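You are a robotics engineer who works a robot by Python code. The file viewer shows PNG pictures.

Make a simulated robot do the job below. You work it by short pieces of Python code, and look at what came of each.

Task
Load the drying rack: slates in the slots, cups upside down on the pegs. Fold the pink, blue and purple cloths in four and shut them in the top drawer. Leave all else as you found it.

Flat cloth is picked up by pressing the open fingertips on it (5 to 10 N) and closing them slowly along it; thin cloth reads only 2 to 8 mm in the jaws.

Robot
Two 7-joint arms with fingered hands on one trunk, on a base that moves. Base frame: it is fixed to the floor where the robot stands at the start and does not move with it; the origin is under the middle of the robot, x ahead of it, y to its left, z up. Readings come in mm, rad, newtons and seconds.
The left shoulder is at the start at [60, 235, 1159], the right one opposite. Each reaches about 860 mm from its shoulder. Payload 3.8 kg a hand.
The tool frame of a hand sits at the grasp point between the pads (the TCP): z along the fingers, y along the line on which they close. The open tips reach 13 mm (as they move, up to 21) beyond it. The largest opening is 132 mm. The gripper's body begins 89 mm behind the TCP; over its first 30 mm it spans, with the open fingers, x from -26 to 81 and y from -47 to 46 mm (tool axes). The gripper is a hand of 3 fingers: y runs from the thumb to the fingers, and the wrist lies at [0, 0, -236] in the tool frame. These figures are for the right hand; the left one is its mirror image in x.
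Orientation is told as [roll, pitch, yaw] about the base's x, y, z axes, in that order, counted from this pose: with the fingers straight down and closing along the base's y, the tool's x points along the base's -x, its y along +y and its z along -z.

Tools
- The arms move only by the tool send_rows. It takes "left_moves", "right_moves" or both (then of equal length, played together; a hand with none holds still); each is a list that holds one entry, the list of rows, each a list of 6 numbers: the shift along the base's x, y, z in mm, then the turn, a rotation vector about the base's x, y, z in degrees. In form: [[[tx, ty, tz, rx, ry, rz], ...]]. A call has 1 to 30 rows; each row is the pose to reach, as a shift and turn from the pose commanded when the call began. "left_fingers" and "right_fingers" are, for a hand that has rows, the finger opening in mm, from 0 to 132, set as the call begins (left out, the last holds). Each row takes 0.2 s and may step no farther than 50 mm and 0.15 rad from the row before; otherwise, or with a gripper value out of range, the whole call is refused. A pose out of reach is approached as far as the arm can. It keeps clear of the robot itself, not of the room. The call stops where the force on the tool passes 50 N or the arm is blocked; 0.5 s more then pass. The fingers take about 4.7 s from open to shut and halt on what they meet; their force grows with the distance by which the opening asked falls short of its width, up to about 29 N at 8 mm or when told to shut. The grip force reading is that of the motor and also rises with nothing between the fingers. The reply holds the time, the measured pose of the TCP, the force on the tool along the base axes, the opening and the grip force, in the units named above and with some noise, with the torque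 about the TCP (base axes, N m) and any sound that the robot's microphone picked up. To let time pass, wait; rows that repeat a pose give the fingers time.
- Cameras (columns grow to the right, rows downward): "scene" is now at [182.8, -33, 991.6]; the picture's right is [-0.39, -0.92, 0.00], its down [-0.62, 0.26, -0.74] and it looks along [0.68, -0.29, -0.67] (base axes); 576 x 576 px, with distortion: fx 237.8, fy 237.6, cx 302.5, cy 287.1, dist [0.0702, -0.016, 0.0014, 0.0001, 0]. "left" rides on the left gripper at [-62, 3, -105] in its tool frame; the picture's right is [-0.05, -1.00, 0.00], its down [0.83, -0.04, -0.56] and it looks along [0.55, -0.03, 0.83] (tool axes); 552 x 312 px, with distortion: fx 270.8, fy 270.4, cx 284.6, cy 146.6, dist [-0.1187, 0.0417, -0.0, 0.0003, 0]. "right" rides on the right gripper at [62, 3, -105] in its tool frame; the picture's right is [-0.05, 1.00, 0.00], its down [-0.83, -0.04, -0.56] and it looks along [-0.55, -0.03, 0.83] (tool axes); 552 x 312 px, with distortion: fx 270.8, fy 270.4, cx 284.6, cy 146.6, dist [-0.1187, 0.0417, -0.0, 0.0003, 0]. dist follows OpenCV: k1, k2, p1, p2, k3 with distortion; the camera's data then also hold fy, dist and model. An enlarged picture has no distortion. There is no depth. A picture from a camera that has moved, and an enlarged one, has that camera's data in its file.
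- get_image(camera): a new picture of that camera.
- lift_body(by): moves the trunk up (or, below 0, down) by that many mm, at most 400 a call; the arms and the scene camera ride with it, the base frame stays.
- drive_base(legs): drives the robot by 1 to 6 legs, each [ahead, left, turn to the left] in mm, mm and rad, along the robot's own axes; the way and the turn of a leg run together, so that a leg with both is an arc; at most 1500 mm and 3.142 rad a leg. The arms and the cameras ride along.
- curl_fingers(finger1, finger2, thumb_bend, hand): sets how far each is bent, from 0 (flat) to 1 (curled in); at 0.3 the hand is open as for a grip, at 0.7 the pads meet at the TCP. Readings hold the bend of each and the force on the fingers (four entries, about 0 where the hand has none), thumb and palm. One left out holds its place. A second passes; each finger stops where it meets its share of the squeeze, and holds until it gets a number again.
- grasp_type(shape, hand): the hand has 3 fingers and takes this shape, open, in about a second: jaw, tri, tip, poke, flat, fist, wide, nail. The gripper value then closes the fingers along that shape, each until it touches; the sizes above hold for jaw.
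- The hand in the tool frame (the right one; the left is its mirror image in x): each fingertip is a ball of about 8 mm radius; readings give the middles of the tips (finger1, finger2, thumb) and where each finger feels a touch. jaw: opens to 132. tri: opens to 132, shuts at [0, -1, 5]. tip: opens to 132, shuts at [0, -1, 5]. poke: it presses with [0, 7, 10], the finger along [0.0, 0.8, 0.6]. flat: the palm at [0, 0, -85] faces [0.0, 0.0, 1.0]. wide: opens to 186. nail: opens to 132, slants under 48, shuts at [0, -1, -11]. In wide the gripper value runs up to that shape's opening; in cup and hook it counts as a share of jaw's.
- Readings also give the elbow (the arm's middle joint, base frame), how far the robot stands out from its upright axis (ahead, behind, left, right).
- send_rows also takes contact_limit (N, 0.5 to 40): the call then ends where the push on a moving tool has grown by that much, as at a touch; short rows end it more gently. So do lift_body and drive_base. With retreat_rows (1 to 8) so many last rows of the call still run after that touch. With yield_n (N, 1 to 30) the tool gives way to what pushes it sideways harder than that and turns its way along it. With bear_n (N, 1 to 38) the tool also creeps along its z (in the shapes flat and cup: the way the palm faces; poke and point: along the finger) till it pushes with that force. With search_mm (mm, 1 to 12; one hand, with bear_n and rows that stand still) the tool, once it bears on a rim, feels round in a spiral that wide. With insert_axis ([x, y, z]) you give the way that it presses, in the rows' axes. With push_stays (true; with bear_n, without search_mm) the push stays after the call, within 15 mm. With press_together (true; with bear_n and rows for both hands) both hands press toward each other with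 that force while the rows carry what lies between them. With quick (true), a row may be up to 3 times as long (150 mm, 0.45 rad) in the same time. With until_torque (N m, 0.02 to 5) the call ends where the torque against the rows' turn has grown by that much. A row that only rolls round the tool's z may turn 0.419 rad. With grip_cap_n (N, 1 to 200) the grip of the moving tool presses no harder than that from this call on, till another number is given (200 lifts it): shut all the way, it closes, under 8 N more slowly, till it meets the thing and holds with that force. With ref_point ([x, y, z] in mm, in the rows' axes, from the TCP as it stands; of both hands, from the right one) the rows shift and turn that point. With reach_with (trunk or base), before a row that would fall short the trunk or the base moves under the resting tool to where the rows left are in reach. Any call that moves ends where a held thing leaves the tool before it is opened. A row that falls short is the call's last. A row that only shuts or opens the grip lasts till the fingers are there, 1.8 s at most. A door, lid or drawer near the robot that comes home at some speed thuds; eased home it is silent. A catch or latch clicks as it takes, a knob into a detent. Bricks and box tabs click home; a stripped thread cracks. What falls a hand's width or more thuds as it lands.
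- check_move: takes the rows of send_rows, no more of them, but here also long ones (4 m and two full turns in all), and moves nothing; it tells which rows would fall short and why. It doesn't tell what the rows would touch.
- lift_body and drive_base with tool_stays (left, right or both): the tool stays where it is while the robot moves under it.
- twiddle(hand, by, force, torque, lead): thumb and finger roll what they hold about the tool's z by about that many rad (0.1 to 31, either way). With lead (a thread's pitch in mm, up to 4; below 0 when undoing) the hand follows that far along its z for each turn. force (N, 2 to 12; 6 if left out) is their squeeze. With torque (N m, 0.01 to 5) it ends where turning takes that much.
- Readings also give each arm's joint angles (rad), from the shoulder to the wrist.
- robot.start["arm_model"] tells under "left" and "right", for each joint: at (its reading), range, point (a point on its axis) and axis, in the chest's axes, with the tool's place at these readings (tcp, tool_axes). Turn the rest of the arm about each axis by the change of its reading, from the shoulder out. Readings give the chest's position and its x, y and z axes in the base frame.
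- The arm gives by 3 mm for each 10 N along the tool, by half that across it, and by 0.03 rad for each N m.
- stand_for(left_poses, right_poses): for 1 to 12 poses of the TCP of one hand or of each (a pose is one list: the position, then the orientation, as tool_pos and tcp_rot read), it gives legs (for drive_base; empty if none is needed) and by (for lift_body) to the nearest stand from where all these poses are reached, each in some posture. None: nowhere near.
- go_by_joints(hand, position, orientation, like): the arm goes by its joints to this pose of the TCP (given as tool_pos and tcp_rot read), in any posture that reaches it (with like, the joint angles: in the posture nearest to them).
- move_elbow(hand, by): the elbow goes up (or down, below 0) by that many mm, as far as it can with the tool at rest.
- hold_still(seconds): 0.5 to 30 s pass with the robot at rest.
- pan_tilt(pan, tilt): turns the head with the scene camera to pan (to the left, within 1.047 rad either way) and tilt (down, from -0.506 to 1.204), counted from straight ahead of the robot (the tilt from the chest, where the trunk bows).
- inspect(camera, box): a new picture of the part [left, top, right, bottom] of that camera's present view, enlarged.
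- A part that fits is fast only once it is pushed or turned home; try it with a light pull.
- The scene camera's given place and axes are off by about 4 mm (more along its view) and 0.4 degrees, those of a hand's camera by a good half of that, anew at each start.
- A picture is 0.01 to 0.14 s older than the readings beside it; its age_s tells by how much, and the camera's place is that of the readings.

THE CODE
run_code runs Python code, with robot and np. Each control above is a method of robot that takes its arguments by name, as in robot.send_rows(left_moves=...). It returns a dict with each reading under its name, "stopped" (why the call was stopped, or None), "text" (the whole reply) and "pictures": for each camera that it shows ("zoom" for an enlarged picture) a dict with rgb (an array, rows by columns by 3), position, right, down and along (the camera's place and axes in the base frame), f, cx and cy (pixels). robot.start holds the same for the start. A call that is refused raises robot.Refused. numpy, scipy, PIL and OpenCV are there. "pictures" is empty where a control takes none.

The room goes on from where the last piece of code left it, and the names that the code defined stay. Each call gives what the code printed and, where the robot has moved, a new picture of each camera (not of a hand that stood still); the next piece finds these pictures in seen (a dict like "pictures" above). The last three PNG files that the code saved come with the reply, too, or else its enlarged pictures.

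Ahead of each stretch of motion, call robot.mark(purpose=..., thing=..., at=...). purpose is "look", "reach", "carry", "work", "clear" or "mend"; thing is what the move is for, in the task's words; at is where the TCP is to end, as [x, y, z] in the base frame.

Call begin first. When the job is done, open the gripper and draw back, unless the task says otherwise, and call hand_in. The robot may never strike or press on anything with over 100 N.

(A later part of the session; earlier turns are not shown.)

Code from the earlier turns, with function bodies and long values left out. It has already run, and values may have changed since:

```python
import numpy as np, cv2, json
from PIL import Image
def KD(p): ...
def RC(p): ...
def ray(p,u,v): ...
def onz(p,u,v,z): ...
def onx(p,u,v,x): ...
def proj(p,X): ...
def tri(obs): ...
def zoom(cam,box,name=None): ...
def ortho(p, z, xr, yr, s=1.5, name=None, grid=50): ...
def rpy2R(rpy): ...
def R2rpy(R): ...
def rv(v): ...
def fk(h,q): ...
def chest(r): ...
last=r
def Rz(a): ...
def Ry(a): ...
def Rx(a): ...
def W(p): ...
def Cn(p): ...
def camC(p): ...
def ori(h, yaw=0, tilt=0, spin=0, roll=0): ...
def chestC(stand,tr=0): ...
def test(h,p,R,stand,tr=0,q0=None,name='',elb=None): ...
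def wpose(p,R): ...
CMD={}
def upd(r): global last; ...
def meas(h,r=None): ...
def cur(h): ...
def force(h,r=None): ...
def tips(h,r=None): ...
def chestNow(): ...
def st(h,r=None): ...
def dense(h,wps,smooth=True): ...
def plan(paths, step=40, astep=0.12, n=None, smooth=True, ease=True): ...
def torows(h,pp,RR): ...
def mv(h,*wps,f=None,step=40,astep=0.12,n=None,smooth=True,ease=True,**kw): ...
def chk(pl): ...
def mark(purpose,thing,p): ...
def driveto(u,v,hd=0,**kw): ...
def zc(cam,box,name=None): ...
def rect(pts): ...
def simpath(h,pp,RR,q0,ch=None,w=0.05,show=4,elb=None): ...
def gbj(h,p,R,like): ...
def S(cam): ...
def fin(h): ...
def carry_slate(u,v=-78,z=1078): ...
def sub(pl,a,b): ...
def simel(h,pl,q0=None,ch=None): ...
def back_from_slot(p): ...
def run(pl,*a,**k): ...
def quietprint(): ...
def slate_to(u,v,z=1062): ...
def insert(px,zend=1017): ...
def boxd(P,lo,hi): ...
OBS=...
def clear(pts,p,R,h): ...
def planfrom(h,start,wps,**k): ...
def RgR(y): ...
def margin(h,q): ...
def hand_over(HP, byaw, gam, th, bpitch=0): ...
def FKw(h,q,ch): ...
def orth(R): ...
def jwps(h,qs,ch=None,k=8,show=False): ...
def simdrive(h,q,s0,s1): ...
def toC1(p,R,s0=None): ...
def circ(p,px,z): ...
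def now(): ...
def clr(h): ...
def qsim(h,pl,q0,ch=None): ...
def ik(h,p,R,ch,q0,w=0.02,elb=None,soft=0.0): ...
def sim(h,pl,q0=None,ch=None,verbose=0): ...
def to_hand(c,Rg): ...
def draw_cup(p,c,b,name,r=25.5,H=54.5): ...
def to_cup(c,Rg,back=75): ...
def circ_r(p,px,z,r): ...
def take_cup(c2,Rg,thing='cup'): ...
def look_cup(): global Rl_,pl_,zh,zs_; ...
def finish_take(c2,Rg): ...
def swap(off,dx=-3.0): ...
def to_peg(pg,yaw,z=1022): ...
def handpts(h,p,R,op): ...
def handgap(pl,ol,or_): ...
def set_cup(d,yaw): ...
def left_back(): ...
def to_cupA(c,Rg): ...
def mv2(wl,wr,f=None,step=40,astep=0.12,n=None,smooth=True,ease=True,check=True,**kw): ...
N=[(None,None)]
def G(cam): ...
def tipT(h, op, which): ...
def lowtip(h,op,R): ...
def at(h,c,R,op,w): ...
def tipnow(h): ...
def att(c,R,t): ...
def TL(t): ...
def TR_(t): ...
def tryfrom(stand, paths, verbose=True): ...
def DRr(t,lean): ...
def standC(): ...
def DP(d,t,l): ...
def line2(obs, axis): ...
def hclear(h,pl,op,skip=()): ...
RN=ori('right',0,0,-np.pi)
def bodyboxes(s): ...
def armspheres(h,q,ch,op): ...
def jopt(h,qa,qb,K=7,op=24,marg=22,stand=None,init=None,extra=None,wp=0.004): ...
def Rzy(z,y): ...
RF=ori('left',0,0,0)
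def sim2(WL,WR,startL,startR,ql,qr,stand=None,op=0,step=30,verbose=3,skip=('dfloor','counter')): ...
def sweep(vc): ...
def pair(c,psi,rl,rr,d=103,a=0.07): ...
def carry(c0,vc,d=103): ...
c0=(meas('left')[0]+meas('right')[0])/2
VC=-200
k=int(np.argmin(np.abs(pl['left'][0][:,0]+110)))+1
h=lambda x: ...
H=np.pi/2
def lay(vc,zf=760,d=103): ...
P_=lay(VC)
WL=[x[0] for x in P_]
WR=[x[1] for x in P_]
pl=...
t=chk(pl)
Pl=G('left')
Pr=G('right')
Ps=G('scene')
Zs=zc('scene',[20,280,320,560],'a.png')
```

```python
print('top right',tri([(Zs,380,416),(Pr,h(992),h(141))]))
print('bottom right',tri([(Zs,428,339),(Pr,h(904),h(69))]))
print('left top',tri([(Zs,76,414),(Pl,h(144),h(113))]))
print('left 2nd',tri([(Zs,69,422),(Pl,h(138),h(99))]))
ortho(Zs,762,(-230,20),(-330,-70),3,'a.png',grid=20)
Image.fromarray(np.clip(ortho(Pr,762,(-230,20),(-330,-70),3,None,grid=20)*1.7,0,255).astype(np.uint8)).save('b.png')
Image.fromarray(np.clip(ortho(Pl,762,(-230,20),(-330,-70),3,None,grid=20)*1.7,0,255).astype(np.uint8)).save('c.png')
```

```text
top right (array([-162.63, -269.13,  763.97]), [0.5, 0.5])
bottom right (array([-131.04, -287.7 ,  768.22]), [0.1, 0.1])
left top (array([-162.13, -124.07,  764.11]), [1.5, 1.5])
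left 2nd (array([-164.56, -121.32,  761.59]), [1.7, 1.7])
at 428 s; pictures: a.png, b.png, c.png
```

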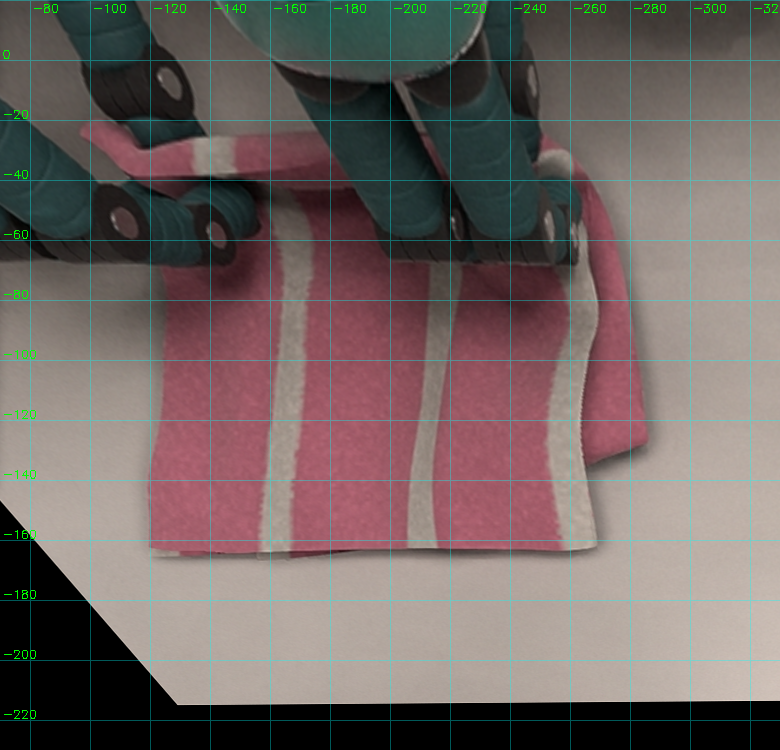

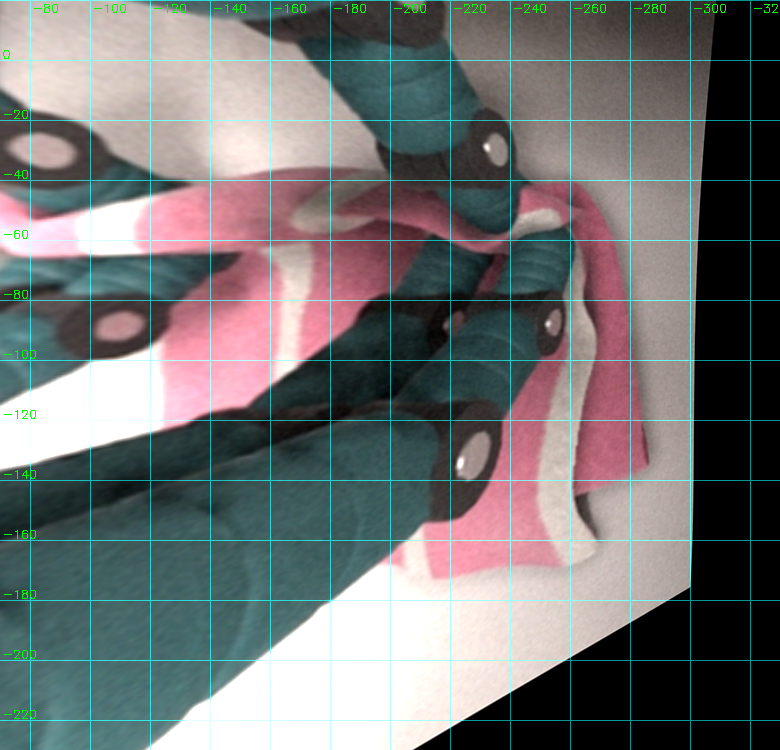

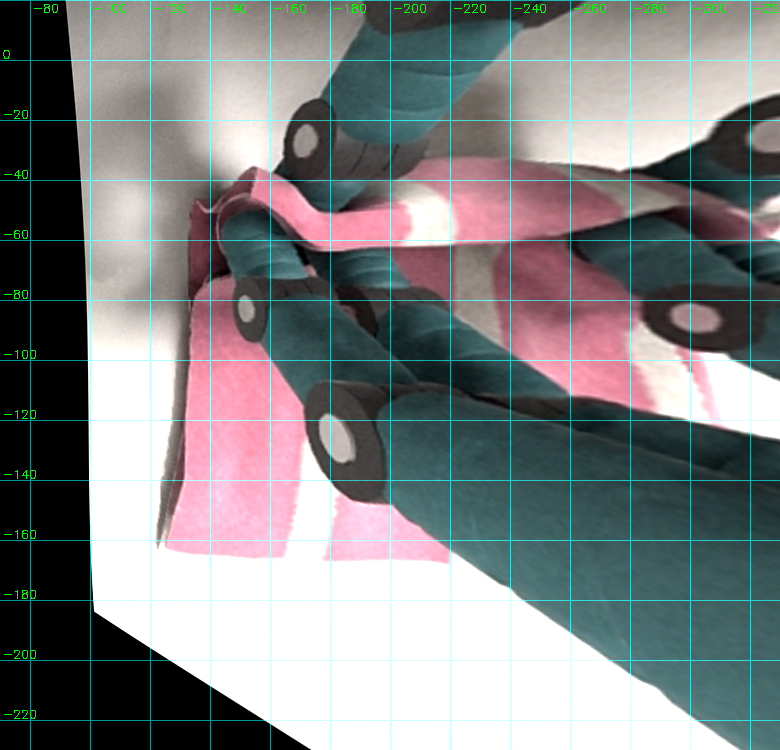

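```python
CMD.clear();print(meas('left')[0],meas('right')[0])
P_=[pair((-38,VC,790),H,-.18,-.18),pair((-21,VC,789),H,-.36,-.36)];WL=[x[0] for x in P_];WR=[x[1] for x in P_]
_,_,pl=sim2(WL,WR,meas('left'),meas('right'),last['left_joint angles'],last['right_joint angles'],step=10,verbose=1,skip=('dfloor',))
t=chk(pl);assert 'every row' in t
mark('work','pink cloth',(-21,VC,789))
run(pl)
Pl=G('left');Pr=G('right')
Zs=zc('scene',[20,280,320,560],'a.png')
bright=lambda p,n:Image.fromarray(np.clip(p['rgb']*1.6,0,255).astype(np.uint8)).resize((1104,624),Image.BICUBIC).save(n)
bright(Pl,'b.png');bright(Pr,'c.png')
```

```text
[ -54.4  -148.06  788.7 ] [ -54.17 -252.05  788.2 ]
0 [ -49. -148.  789.] e0 gap 24 body 70 rhead obs 10 rcounter mar 0.41 lJ3 el [-126.   62. 1244.] [ -87. -559. 1092.]
1 [ -38. -148.  790.] e0 gap 23 body 62 rhead obs 14 lcounter mar 0.42 lJ4 el [-132.   73. 1233.] [ -86. -558. 1095.]
2 [ -27. -148.  790.] e0 gap 23 body 53 rhead obs 13 rcounter mar 0.38 lJ4 el [-137.   83. 1218.] [ -86. -555. 1095.]
3 [ -21. -148.  789.] e0 gap 23 body 46 rhead obs 12 lcounter mar 0.36 lJ4 el [-140.   87. 1209.] [ -86. -553. 1094.]
ALL e0 gap 23 body 46 rhead obs 10 rcounter mar 0.36 lJ4 [ 1.54  1.04 -2.04  2.15 -2.46  0.85  1.86] [ 1.4   0.24 -1.56  1.63  0.87 -1.32 -1.3 ]
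every row is in reach
left fingertips at the last pose, as now bent (base frame): [[428.0, 12.0, 782.0], [423.0, -11.0, 783.0], [437.0, -1.0, 788.0]]
right fingertips at the last pose, as now bent (base frame): [[409.0, -112.0, 782.0], [412.0, -88.0, 784.0], [422.0, -102.0, 788.0]]
left p [ -20.8 -147.9  789.5] z [ 0.35 -0.07 -0.94] y [-0.94 -0.03 -0.35] F [-0.3  0.1  0.1] M [-0.02 -0.03  0.  ] open 0.0 grip 19.4 elbow [-135.   80. 1218.] q [ 1.58  1.03 -2.09  2.14 -2.46  0.82  1.9 ] stop None
right p [ -21.3 -251.6  789.7] z [ 0.35  0.06 -0.93] y [-0.94  0.03 -0.35] F [-0.3 -0.7 -0.6] M [ 0.11 -0.    0.06] open 0.0 grip 20.3 elbow [ -85. -551. 1100.] q [ 1.42  0.24 -1.58  1.63  0.89 -1.31 -1.28] stop None
   left joints allow a turn about the tool's z of: [5.411, -2.443] | right joints allow a turn about the tool's z of: [4.014, -2.094]
at 430 s; pictures: scene, right, left, a.png, b.png, c.png
```

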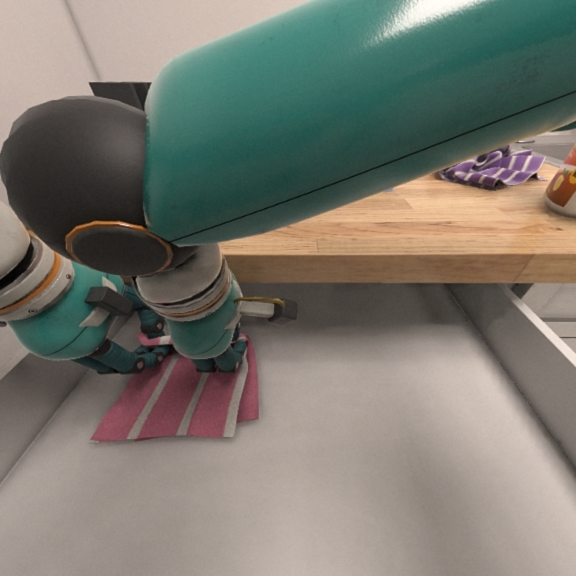

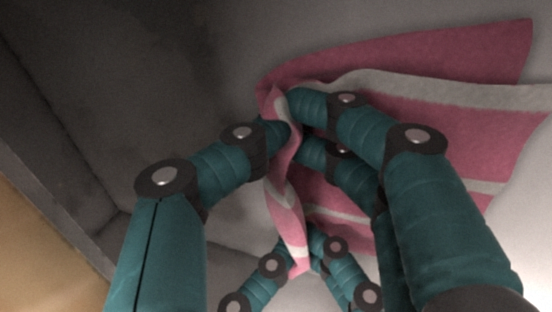

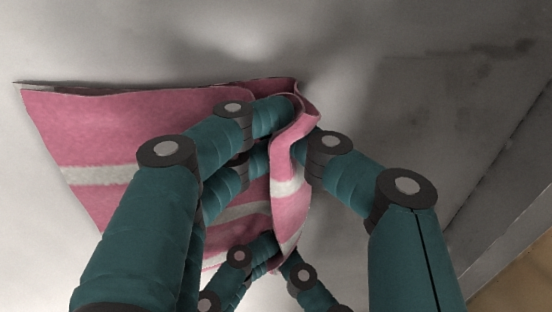

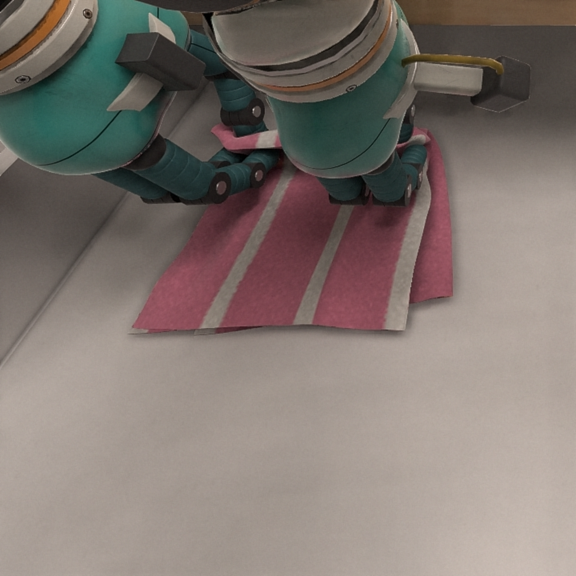

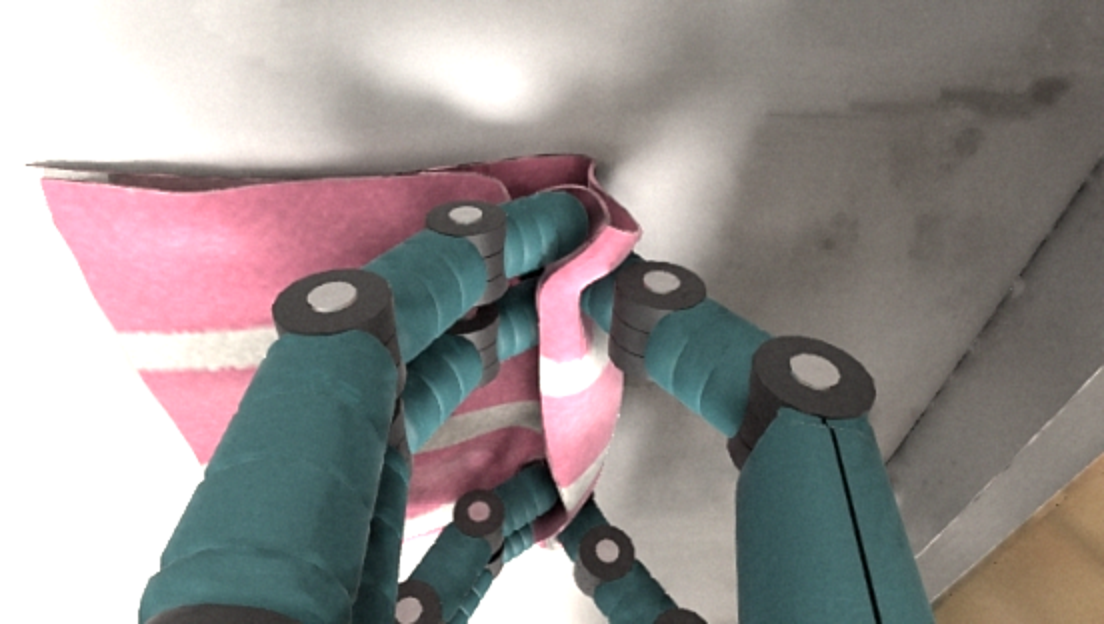

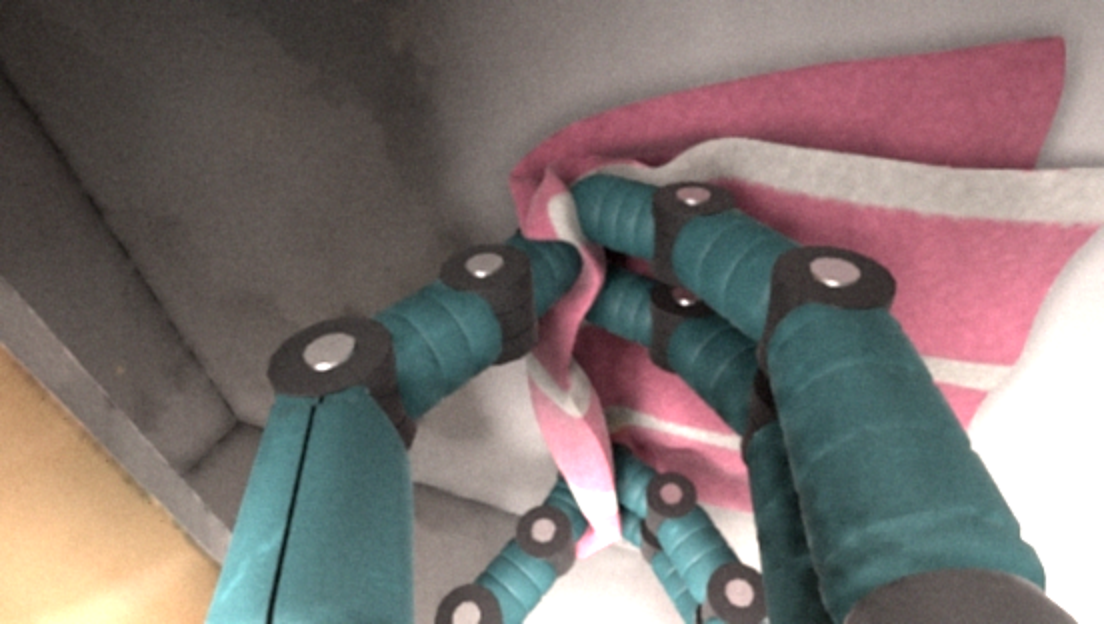

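```python
print(onz(Zs,405,330,763).round(0),onz(Zs,452,297,762).round(0),onz(Zs,130,333,761).round(0))
mark('clear','pink cloth',(-21,VC,792))
a,b=pair((-15,VC,792),H,-.42,-.42)
mv2([a],[b],n=2,hold=4,f=26,check=False)
Pl=G('left');Pr=G('right')
Zs=zc('scene',[60,300,300,480],'a.png')
bright(Pl,'b.png');bright(Pr,'c.png')
```

```text
[-125. -273.  763.] [-108. -296.  762.] [-127. -123.  761.]
left p [ -16.5 -148.2  791.1] z [ 0.41 -0.06 -0.91] y [-0.91 -0.03 -0.4 ] F [-3.  -0.8 -5.5] M [ 0.04 -0.15 -0.01] open 27.4 grip 0.1 elbow [-138.   85. 1209.] q [ 1.54  1.03 -2.06  2.17 -2.56  0.88  1.96] stop None
right p [ -16.9 -251.6  789.8] z [ 0.4   0.06 -0.91] y [-0.92  0.04 -0.4 ] F [-3.6  0.1 -8.9] M [ 0.07 -0.13  0.04] open 27.4 grip 0.0 elbow [ -86. -549. 1100.] q [ 1.42  0.23 -1.61  1.64  0.83 -1.32 -1.24] stop None
   left joints allow a turn about the tool's z of: [5.585, -2.443] | right joints allow a turn about the tool's z of: [3.84, -2.618]
at 431 s; pictures: scene, right, left, a.png, b.png, c.png
```

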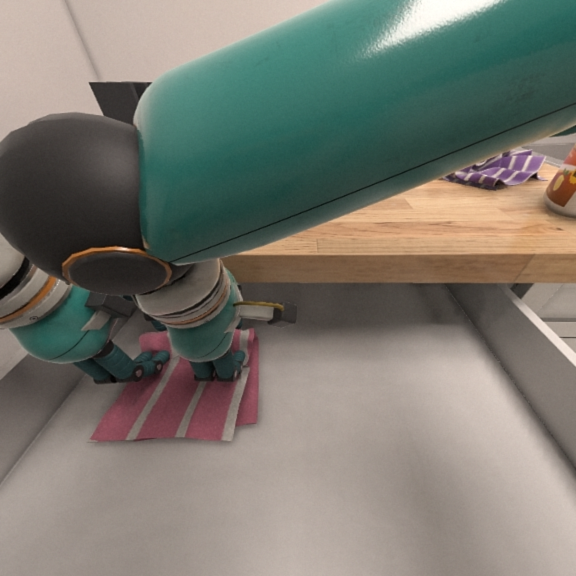

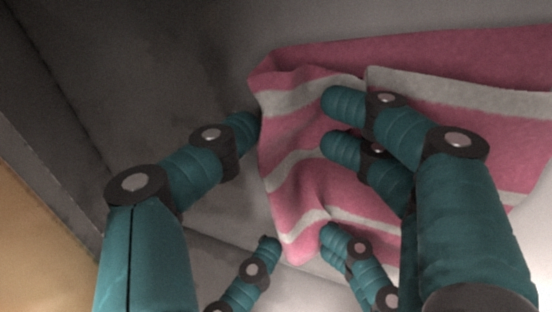

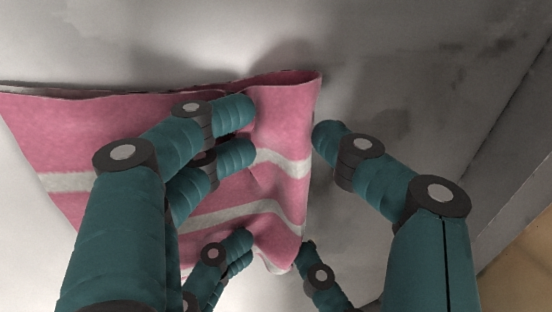

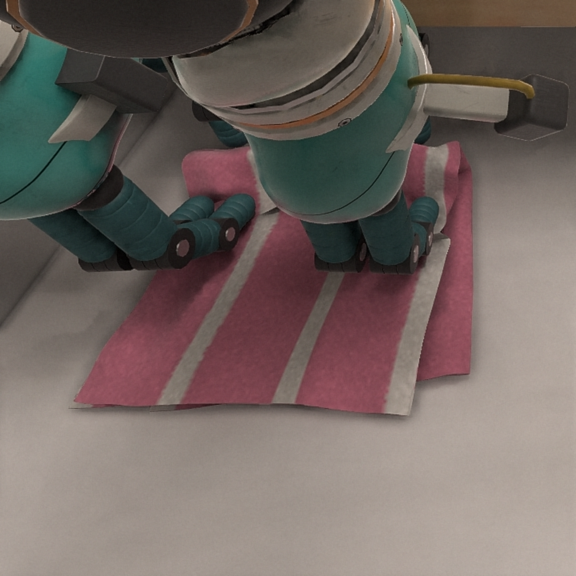

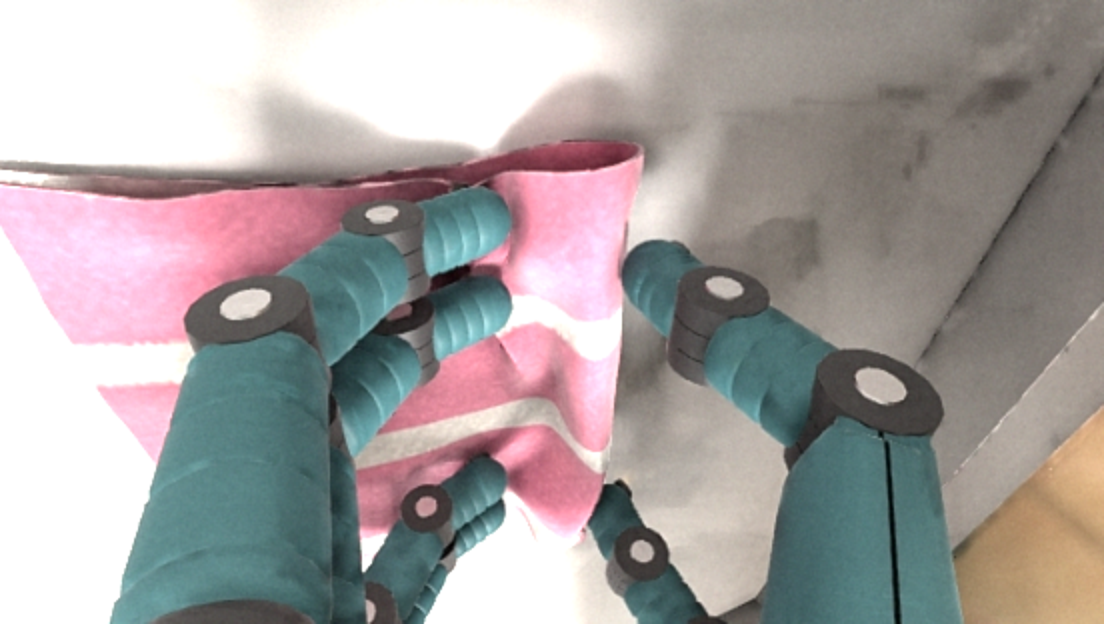

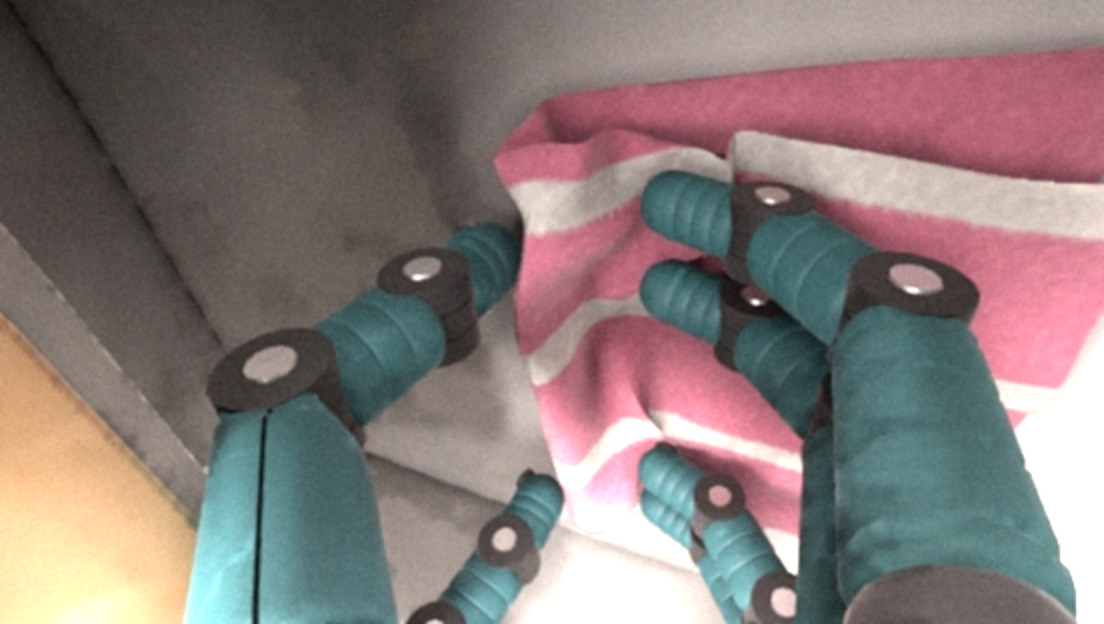

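```python
CMD.clear()
P_=[pair((-24,VC,796),H,-.42,-.42),pair((-45,VC,818),H,-.38,-.38),pair((-72,VC-5,875),H,-.22,-.22,110),pair((-62,VC-45,965),H,-.1,-.1,135,.05)]
WL=[x[0] for x in P_]+[(np.array([70,-222,990.]),TL(.15)),(np.array([238,-228,962.]),TL(.3))]
WR=[x[1] for x in P_]+[(np.array([70,-410,990.]),TR_(.15)),(np.array([238,-468,962.]),TR_(.3))]
_,_,pl=sim2(WL,WR,meas('left'),meas('right'),last['left_joint angles'],last['right_joint angles'],op=26,step=30,verbose=2,skip=('dfloor',))
t=chk(pl);assert 'every row' in t
k=int(np.argmax(pl['left'][0][:,2]>900))+1
mark('clear','pink cloth',(-70,VC,900))
run(sub(pl,0,k),quiet=True)
Pl=G('left');Pr=G('right');bright(Pr,'c.png');Zs=zc('scene',[60,300,300,480],'a.png')
mark('reach','blue cloth',(238,-468,962))
run(sub(pl,k,99),{'left':12,'right':12})
Zb=zc('scene',[170,120,450,260],'b.png')
```

```text
0 [ -27. -148.  799.] e0 gap 22 body 27 rhead obs -3 rcounter mar 0.29 lJ5 el [-141.   89. 1213.] [ -84. -549. 1104.]
2 [ -62. -149.  844.] e0 gap 25 body 17 rhead obs 20 lcounter mar 0.17 lJ4 el [-154.   97. 1259.] [ -77. -558. 1126.]
4 [ -71. -153.  896.] e0 gap 33 body 32 rhead obs 28 lwall mar 0.15 lJ4 el [-170.   96. 1306.] [ -71. -576. 1153.]
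6 [ -66. -169.  950.] e0 gap 45 body 53 rhead obs 37 lwall mar 0.19 lJ4 el [-178.   87. 1338.] [ -68. -607. 1184.]
8 [ -53. -186.  972.] e0 gap 57 body 75 rhead obs 52 lcounter mar 0.27 lJ4 el [-170.   71. 1349.] [ -71. -637. 1197.]
10 [ -11. -204.  983.] e0 gap 70 body 105 rhead obs 54 rcounter mar 0.43 rJ6 el [-153.   45. 1350.] [ -77. -666. 1205.]
12 [  44. -219.  989.] e0 gap 84 body 145 rhead obs 54 rcounter mar 0.44 rJ6 el [-132.   18. 1342.] [ -82. -683. 1210.]
14 [  94. -224.  989.] e0 gap 102 body 171 rhead obs 54 rcounter mar 0.47 rJ6 el [-117.   -3. 1329.] [ -84. -687. 1211.]
16 [ 144. -226.  984.] e0 gap 120 body 191 rhead obs 48 rcounter mar 0.52 rJ6 el [-103.  -22. 1312.] [ -83. -684. 1207.]
18 [ 197. -228.  974.] e0 gap 135 body 198 rhead obs 36 rcounter mar 0.60 rJ6 el [ -89.  -48. 1286.] [ -78. -669. 1200.]
20 [ 238. -228.  962.] e0 gap 144 body 183 lhead obs 24 rcounter mar 0.62 rJ7 el [ -78.  -74. 1259.] [ -73. -645. 1192.]
ALL e0 gap 22 body 17 rhead obs -3 rcounter mar 0.14 lJ4 [ 1.83  0.58 -1.83  0.98 -1.3   1.05  0.73] [ 1.57  0.6  -1.25  1.01  1.35 -1.34 -2.38]
every row is in reach
left fingertips at the last pose, as now bent (base frame): [[658.0, -102.0, 952.0], [654.0, -126.0, 952.0], [696.0, -120.0, 965.0]]
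right fingertips at the last pose, as now bent (base frame): [[620.0, -363.0, 953.0], [623.0, -339.0, 954.0], [663.0, -357.0, 967.0]]
   left joints allow a turn about the tool's z of: [4.538, -1.396] | right joints allow a turn about the tool's z of: [4.538, -1.745]
left p [ 237.8 -228.3  966. ] z [ 0.29 -0.01 -0.96] y [-0.96  0.   -0.29] F [-0.4 -0.3  0.2] M [ 0.04 -0.06  0.03] open 11.9 grip 0.0 elbow [ -79.  -74. 1262.] q [ 1.84  0.58 -1.84  0.97 -1.27  1.05  0.71] stop None
right p [ 238.9 -467.3  967.4] z [ 0.3   0.01 -0.96] y [-0.96 -0.   -0.3 ] F [-0.1 -0.5 -0.7] M [ 0.08 -0.02  0.03] open 10.2 grip 0.0 elbow [ -72. -645. 1193.] q [ 1.57  0.6  -1.23  1.    1.35 -1.35 -2.4 ] stop None
   left joints allow a turn about the tool's z of: [3.665, -2.443] | right joints allow a turn about the tool's z of: [6.109, -0.524]
at 437 s; pictures: scene, right, left, c.png, a.png, b.png
```

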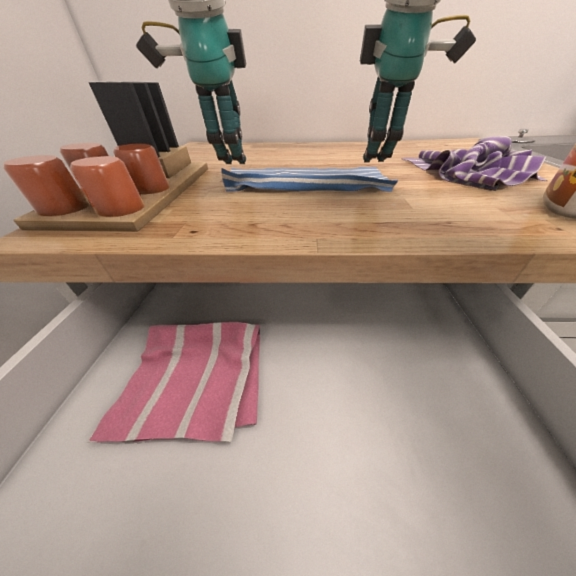

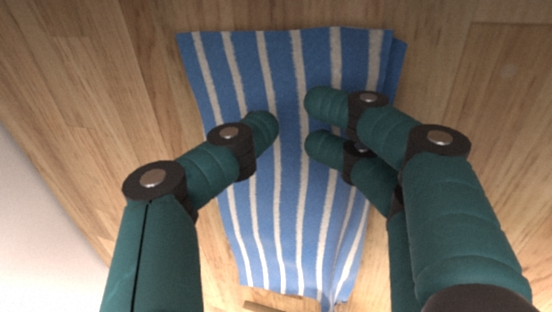

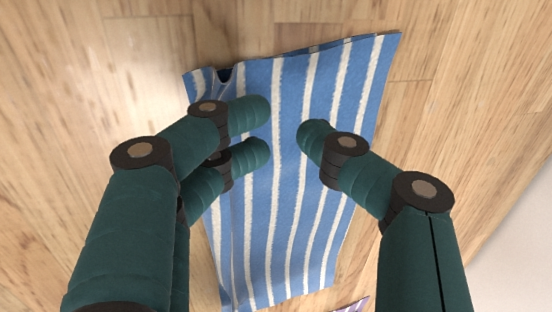

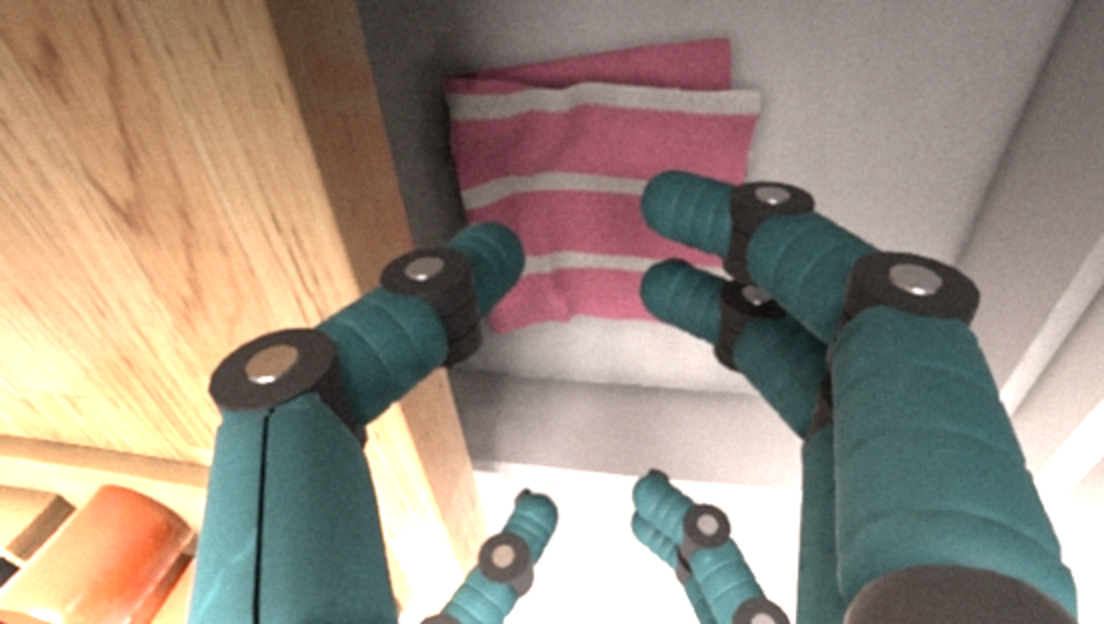

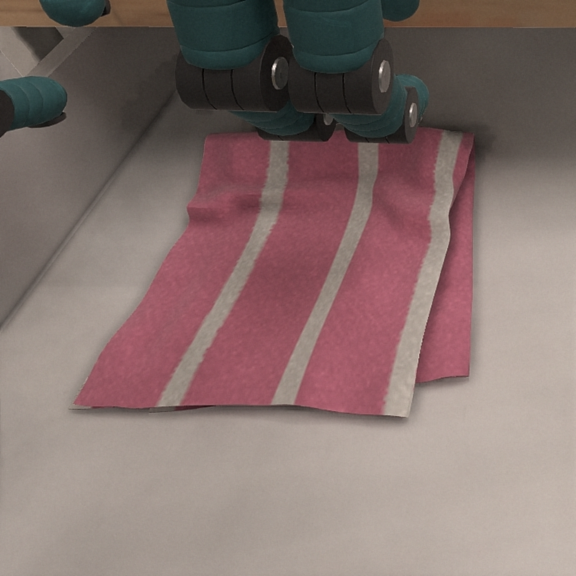

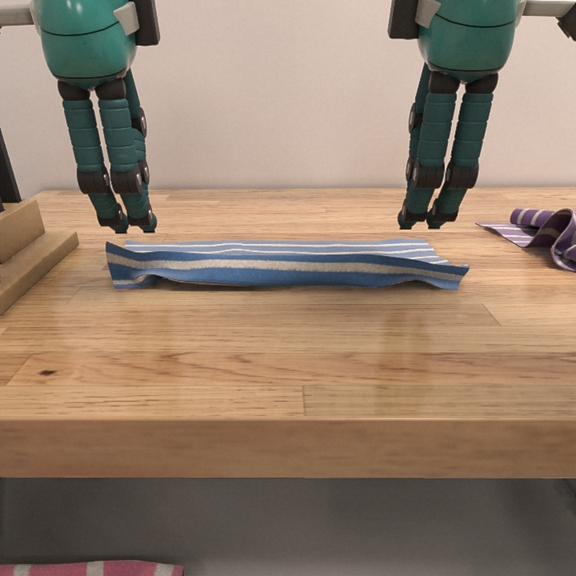

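```python
CMD.clear()
prof=[(250,948,.28),(228,944,.22),(212,936,.15)]
mark('work','blue cloth',(212,-470,931))
mv2([(np.array([u,-232,z],float),TL(t)) for u,z,t in prof],[(np.array([u,-470,z],float),TR_(t)) for u,z,t in prof],step=14,quiet=True)
mv2(N,N,n=1,hold=4,check=False,bear_n=3,insert_axis=[0,0,-1])
Pl=G('left');Pr=G('right')
Image.fromarray(Pl['rgb']).resize((1104,624),Image.BICUBIC).save('b.png')
Image.fromarray(Pr['rgb']).resize((1104,624),Image.BICUBIC).save('c.png')
Zb=zc('scene',[190,130,430,240],'a.png')
```

```text
left joints allow a turn about the tool's z of: [3.665, -2.443] | right joints allow a turn about the tool's z of: [5.411, -0.524]
left p [ 212.4 -231.6  931.1] z [ 0.15  0.   -0.99] y [-0.99 -0.   -0.15] F [-0.4  0.1  3.1] M [ 0.04 -0.    0.02] open 12.2 grip 0.1 elbow [ -74.  -87. 1237.] q [ 1.78  0.52 -1.82  0.88 -1.21  1.16  0.65] stop None
right p [ 211.4 -470.   930.5] z [ 0.15 -0.   -0.99] y [-0.99  0.   -0.15] F [-0.2 -0.4  2.9] M [0.05 0.09 0.01] open 10.9 grip 0.0 elbow [ -73. -636. 1175.] q [ 1.52  0.55 -1.22  0.93  1.4  -1.43 -2.44] stop None
   left joints allow a turn about the tool's z of: [3.665, -2.443] | right joints allow a turn about the tool's z of: [5.585, -0.524]
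at 441 s; pictures: scene, right, left, b.png, c.png, a.png
```

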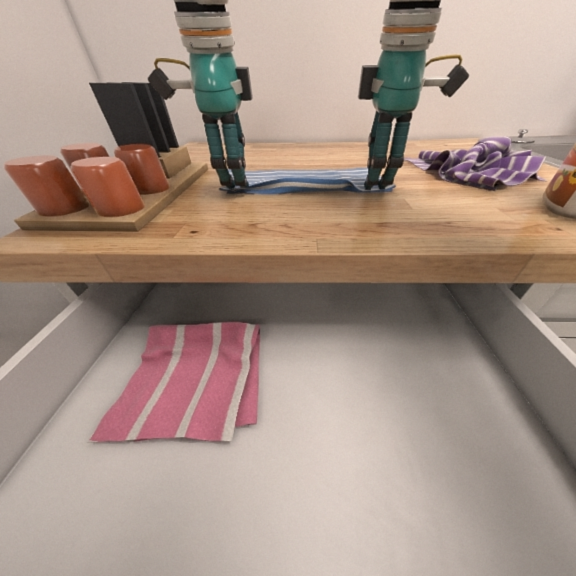

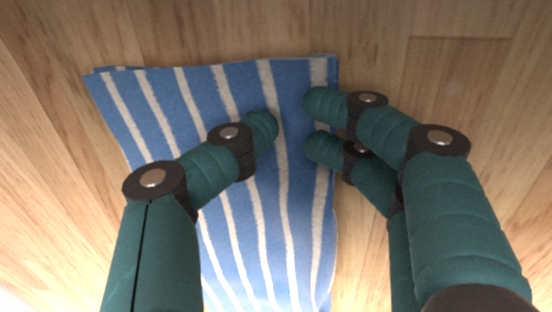

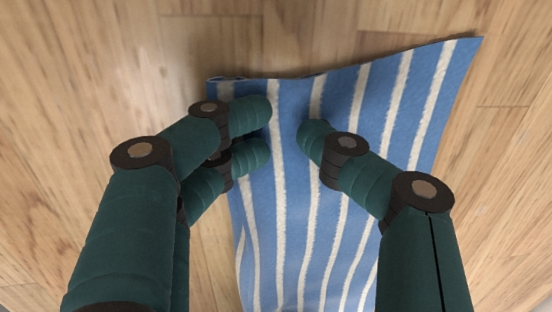

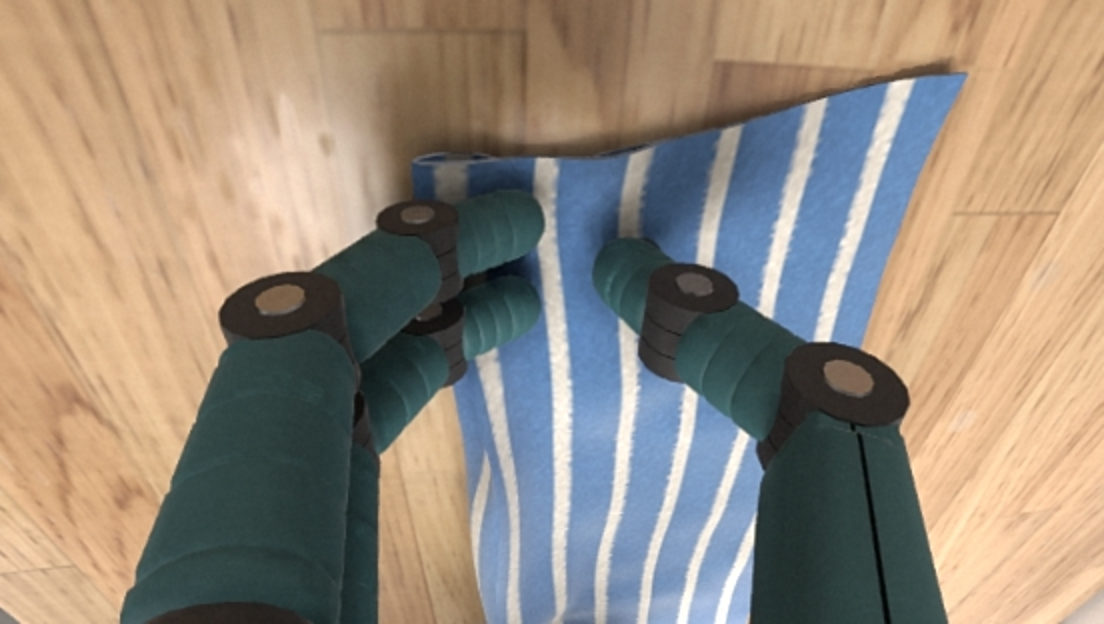

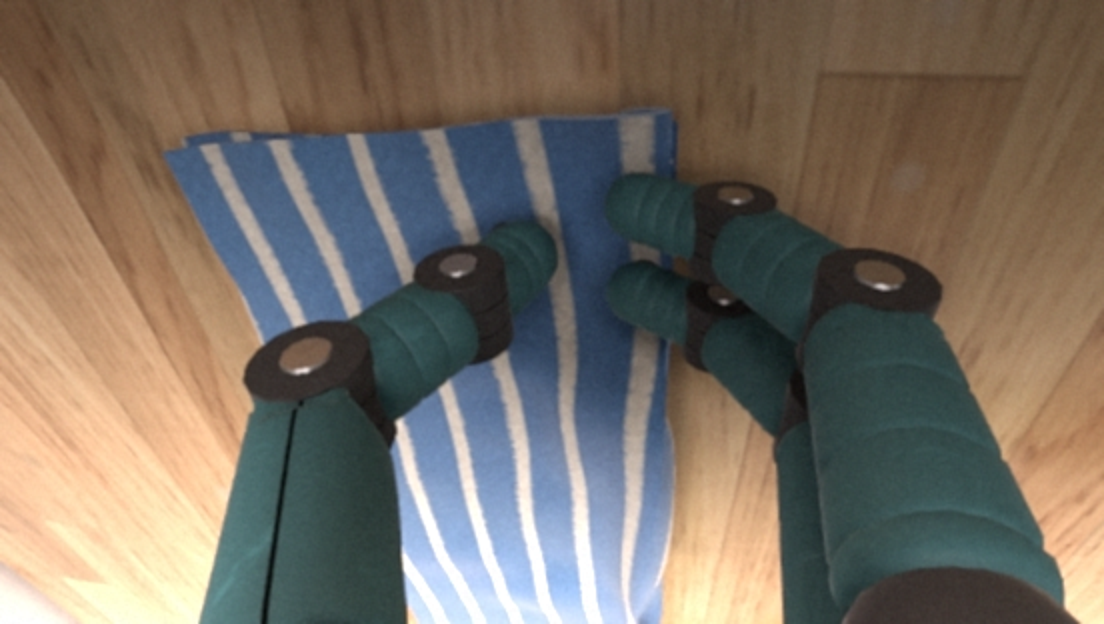

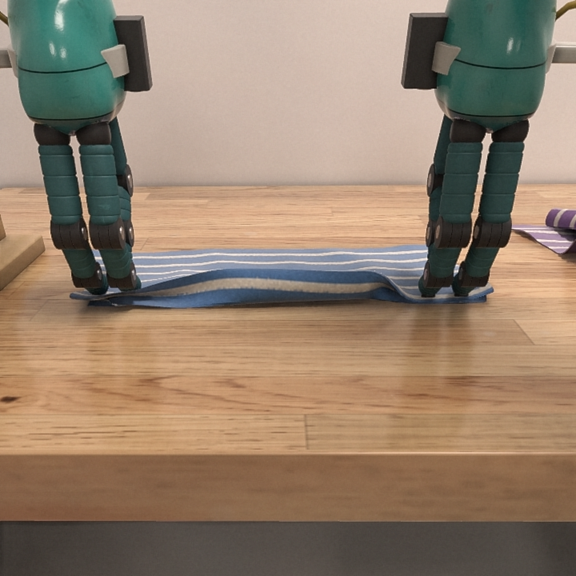

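```python
zl=meas('left')[0][2];zr=meas('right')[0][2]
mark('carry','blue cloth',(37,-472,zr))
mv2([(np.array([44,-228,zl]),TL(.15))],[(np.array([38,-472,zr]),TR_(.15))],step=18,bear_n=3,insert_axis=[0,0,-1])
Pl=G('left');Pr=G('right')
ortho(Pl,919,(-20,230),(-530,-160),2.5,'b.png',grid=20);ortho(Pr,919,(-20,230),(-530,-160),2.5,'c.png',grid=20)
Zb=zc('scene',[130,140,470,330],'a.png')
```

```text
left p [  45.1 -228.7  932.2] z [ 0.15 -0.   -0.99] y [-0.99  0.   -0.15] F [ 0.3 -1.4  3.4] M [0.05 0.04 0.03] open 11.9 grip 0.1 elbow [-113.    2. 1313.] q [ 1.95  0.86 -1.94  1.84 -1.46  0.97  1.28] stop None
right p [  39.6 -472.   930.8] z [ 0.15 -0.   -0.99] y [-0.99  0.   -0.15] F [0.8 0.8 3.7] M [0.06 0.02 0.  ] open 11.6 grip 0.1 elbow [-112. -748. 1171.] q [ 1.38  0.89 -1.19  1.88  1.34 -1.51 -1.86] stop None
   left joints allow a turn about the tool's z of: [4.189, -1.745] | right joints allow a turn about the tool's z of: [5.061, -1.047]
at 443 s; pictures: scene, right, left, b.png, c.png, a.png
```

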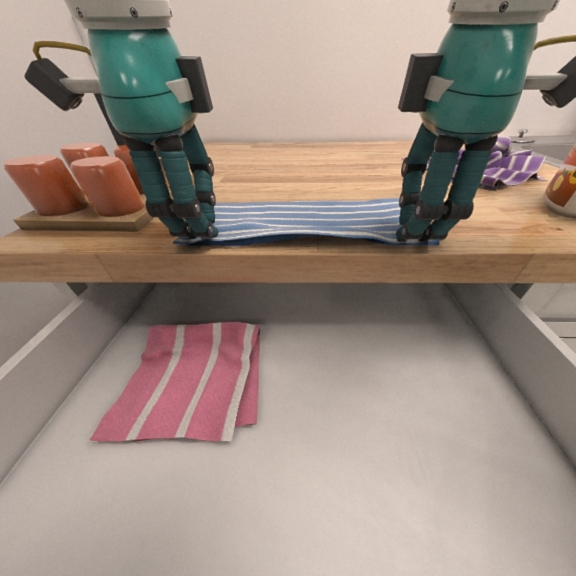

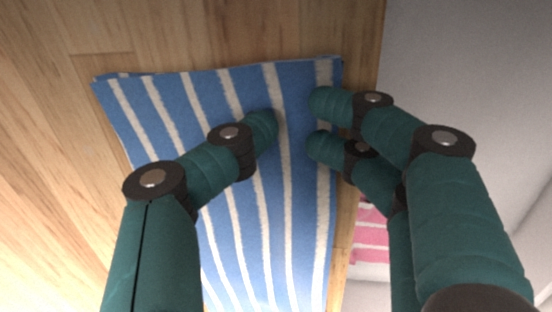

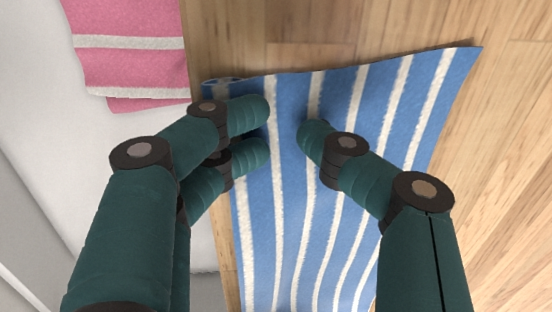

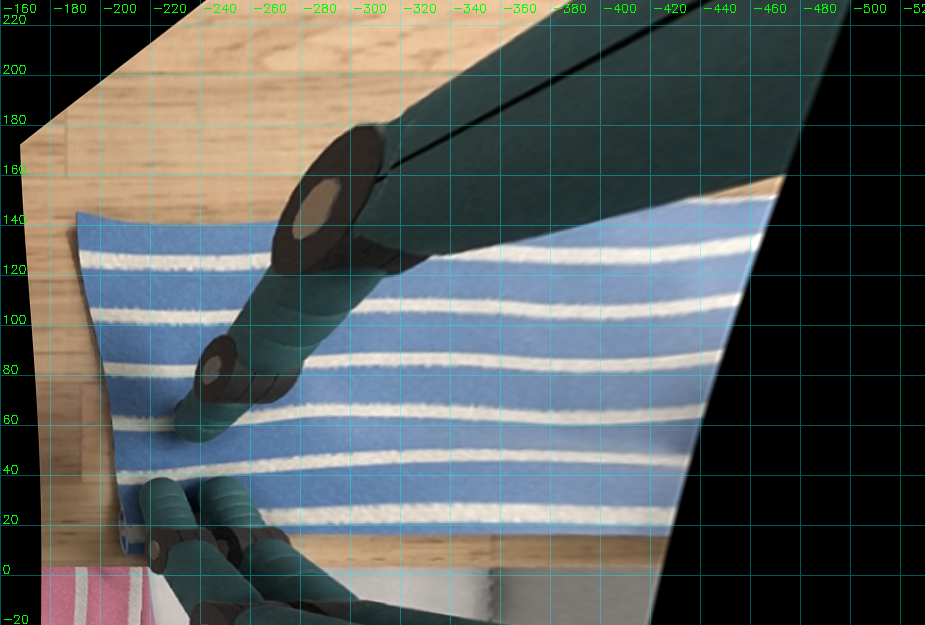

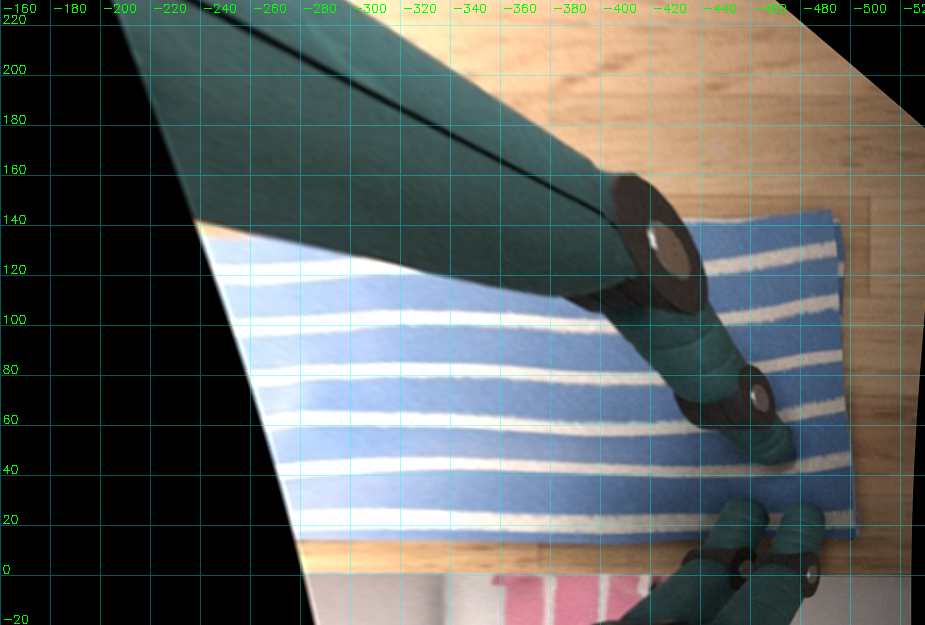

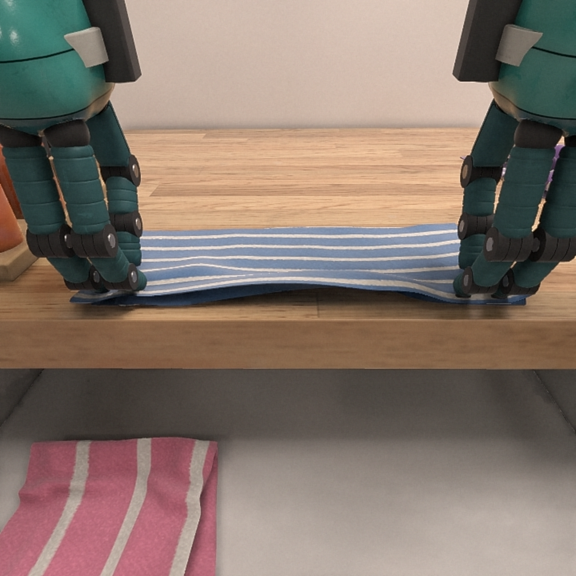

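```python
CMD.clear()
pL,RL_=meas('left');pR,RR_=meas('right')
WL=[(pL+[0,0,22],RL_),(np.array([85,-235,995.]),ori('left',0,.08,.8)),(np.array([132,-238,1005.]),RF)]
WR=[(pR+[0,0,22],RR_),(np.array([34,-410,985.]),ori('right',0,.08,-2.35)),(np.array([31,-348,968.]),RN)]
_,_,pl=sim2(WL,WR,meas('left'),meas('right'),last['left_joint angles'],last['right_joint angles'],op=40,step=35,verbose=4,skip=('dfloor','counter'))
t=chk(pl);assert 'every row' in t
mark('reach','blue cloth',(31,-348,930))
run(sub(pl,0,3),quiet=True);run(sub(pl,3,99),{'left':36,'right':40})
Pl=G('left');Pr=G('right')
ortho(Pl,919,(-20,230),(-530,-160),2.5,'b.png',grid=20);ortho(Pr,919,(-20,230),(-530,-160),2.5,'c.png',grid=20)
Zb=zc('scene',[130,140,470,330],'a.png')
```

```text
0 [  45. -229.  950.] e0 gap 147 body 153 rhead obs 64 lcups mar 0.47 rJ6 el [-118.    4. 1323.] [-111. -747. 1181.]
4 [  62. -232.  985.] e0 gap 119 body 151 rhead obs 65 lcups mar 0.38 rJ6 el [-119.    4. 1325.] [ -98. -721. 1191.]
8 [  90. -235.  997.] e0 gap 81 body 148 rhead obs 57 lcups mar 0.34 rJ6 el [-108.  -10. 1311.] [ -83. -683. 1189.]
12 [ 115. -237. 1004.] e0 gap 62 body 138 rhead obs 59 lcups mar 0.32 rJ6 el [ -97.  -26. 1295.] [ -74. -648. 1183.]
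15 [ 132. -238. 1005.] e0 gap 58 body 134 rhead obs 62 lcups mar 0.33 rJ6 el [ -90.  -42. 1284.] [ -71. -627. 1175.]
ALL e0 gap 58 body 134 rhead obs 57 lcups mar 0.32 rJ6 [ 1.86  0.7  -1.66  1.21 -1.2   1.39 -0.75] [ 1.52  0.52 -1.13  1.55  1.48 -1.68 -0.25]
every row is in reach
left fingertips at the last pose, as now bent (base frame): [[580.0, -98.0, 998.0], [556.0, -94.0, 998.0], [564.0, -125.0, 998.0]]
right fingertips at the last pose, as now bent (base frame): [[440.0, -188.0, 960.0], [464.0, -193.0, 959.0], [448.0, -220.0, 960.0]]
   left joints allow a turn about the tool's z of: [4.014, -2.443] | right joints allow a turn about the tool's z of: [4.712, -1.222]
left p [ 131.4 -237.6 1004.3] z [ 0.01  0.01 -1.  ] y [-0.    1.    0.01] F [-0.1 -0.1  0. ] M [ 0.02 -0.03  0.01] open 35.0 grip 0.1 elbow [ -90.  -42. 1284.] q [ 1.86  0.7  -1.66  1.23 -1.22  1.39 -0.73] stop None
right p [  30.7 -348.4  966.4] z [ 0.02  0.01 -1.  ] y [-0.01  1.    0.01] F [-0.2 -0.3 -0.3] M [ 0.05 -0.02  0.  ] open 38.0 grip 0.0 elbow [ -72. -631. 1171.] q [ 1.51  0.53 -1.12  1.58  1.46 -1.67 -0.25] stop None
   left joints allow a turn about the tool's z of: [2.269, -4.014] | right joints allow a turn about the tool's z of: [3.316, -2.618]
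at 449 s; pictures: scene, right, left, b.png, c.png, a.png
```

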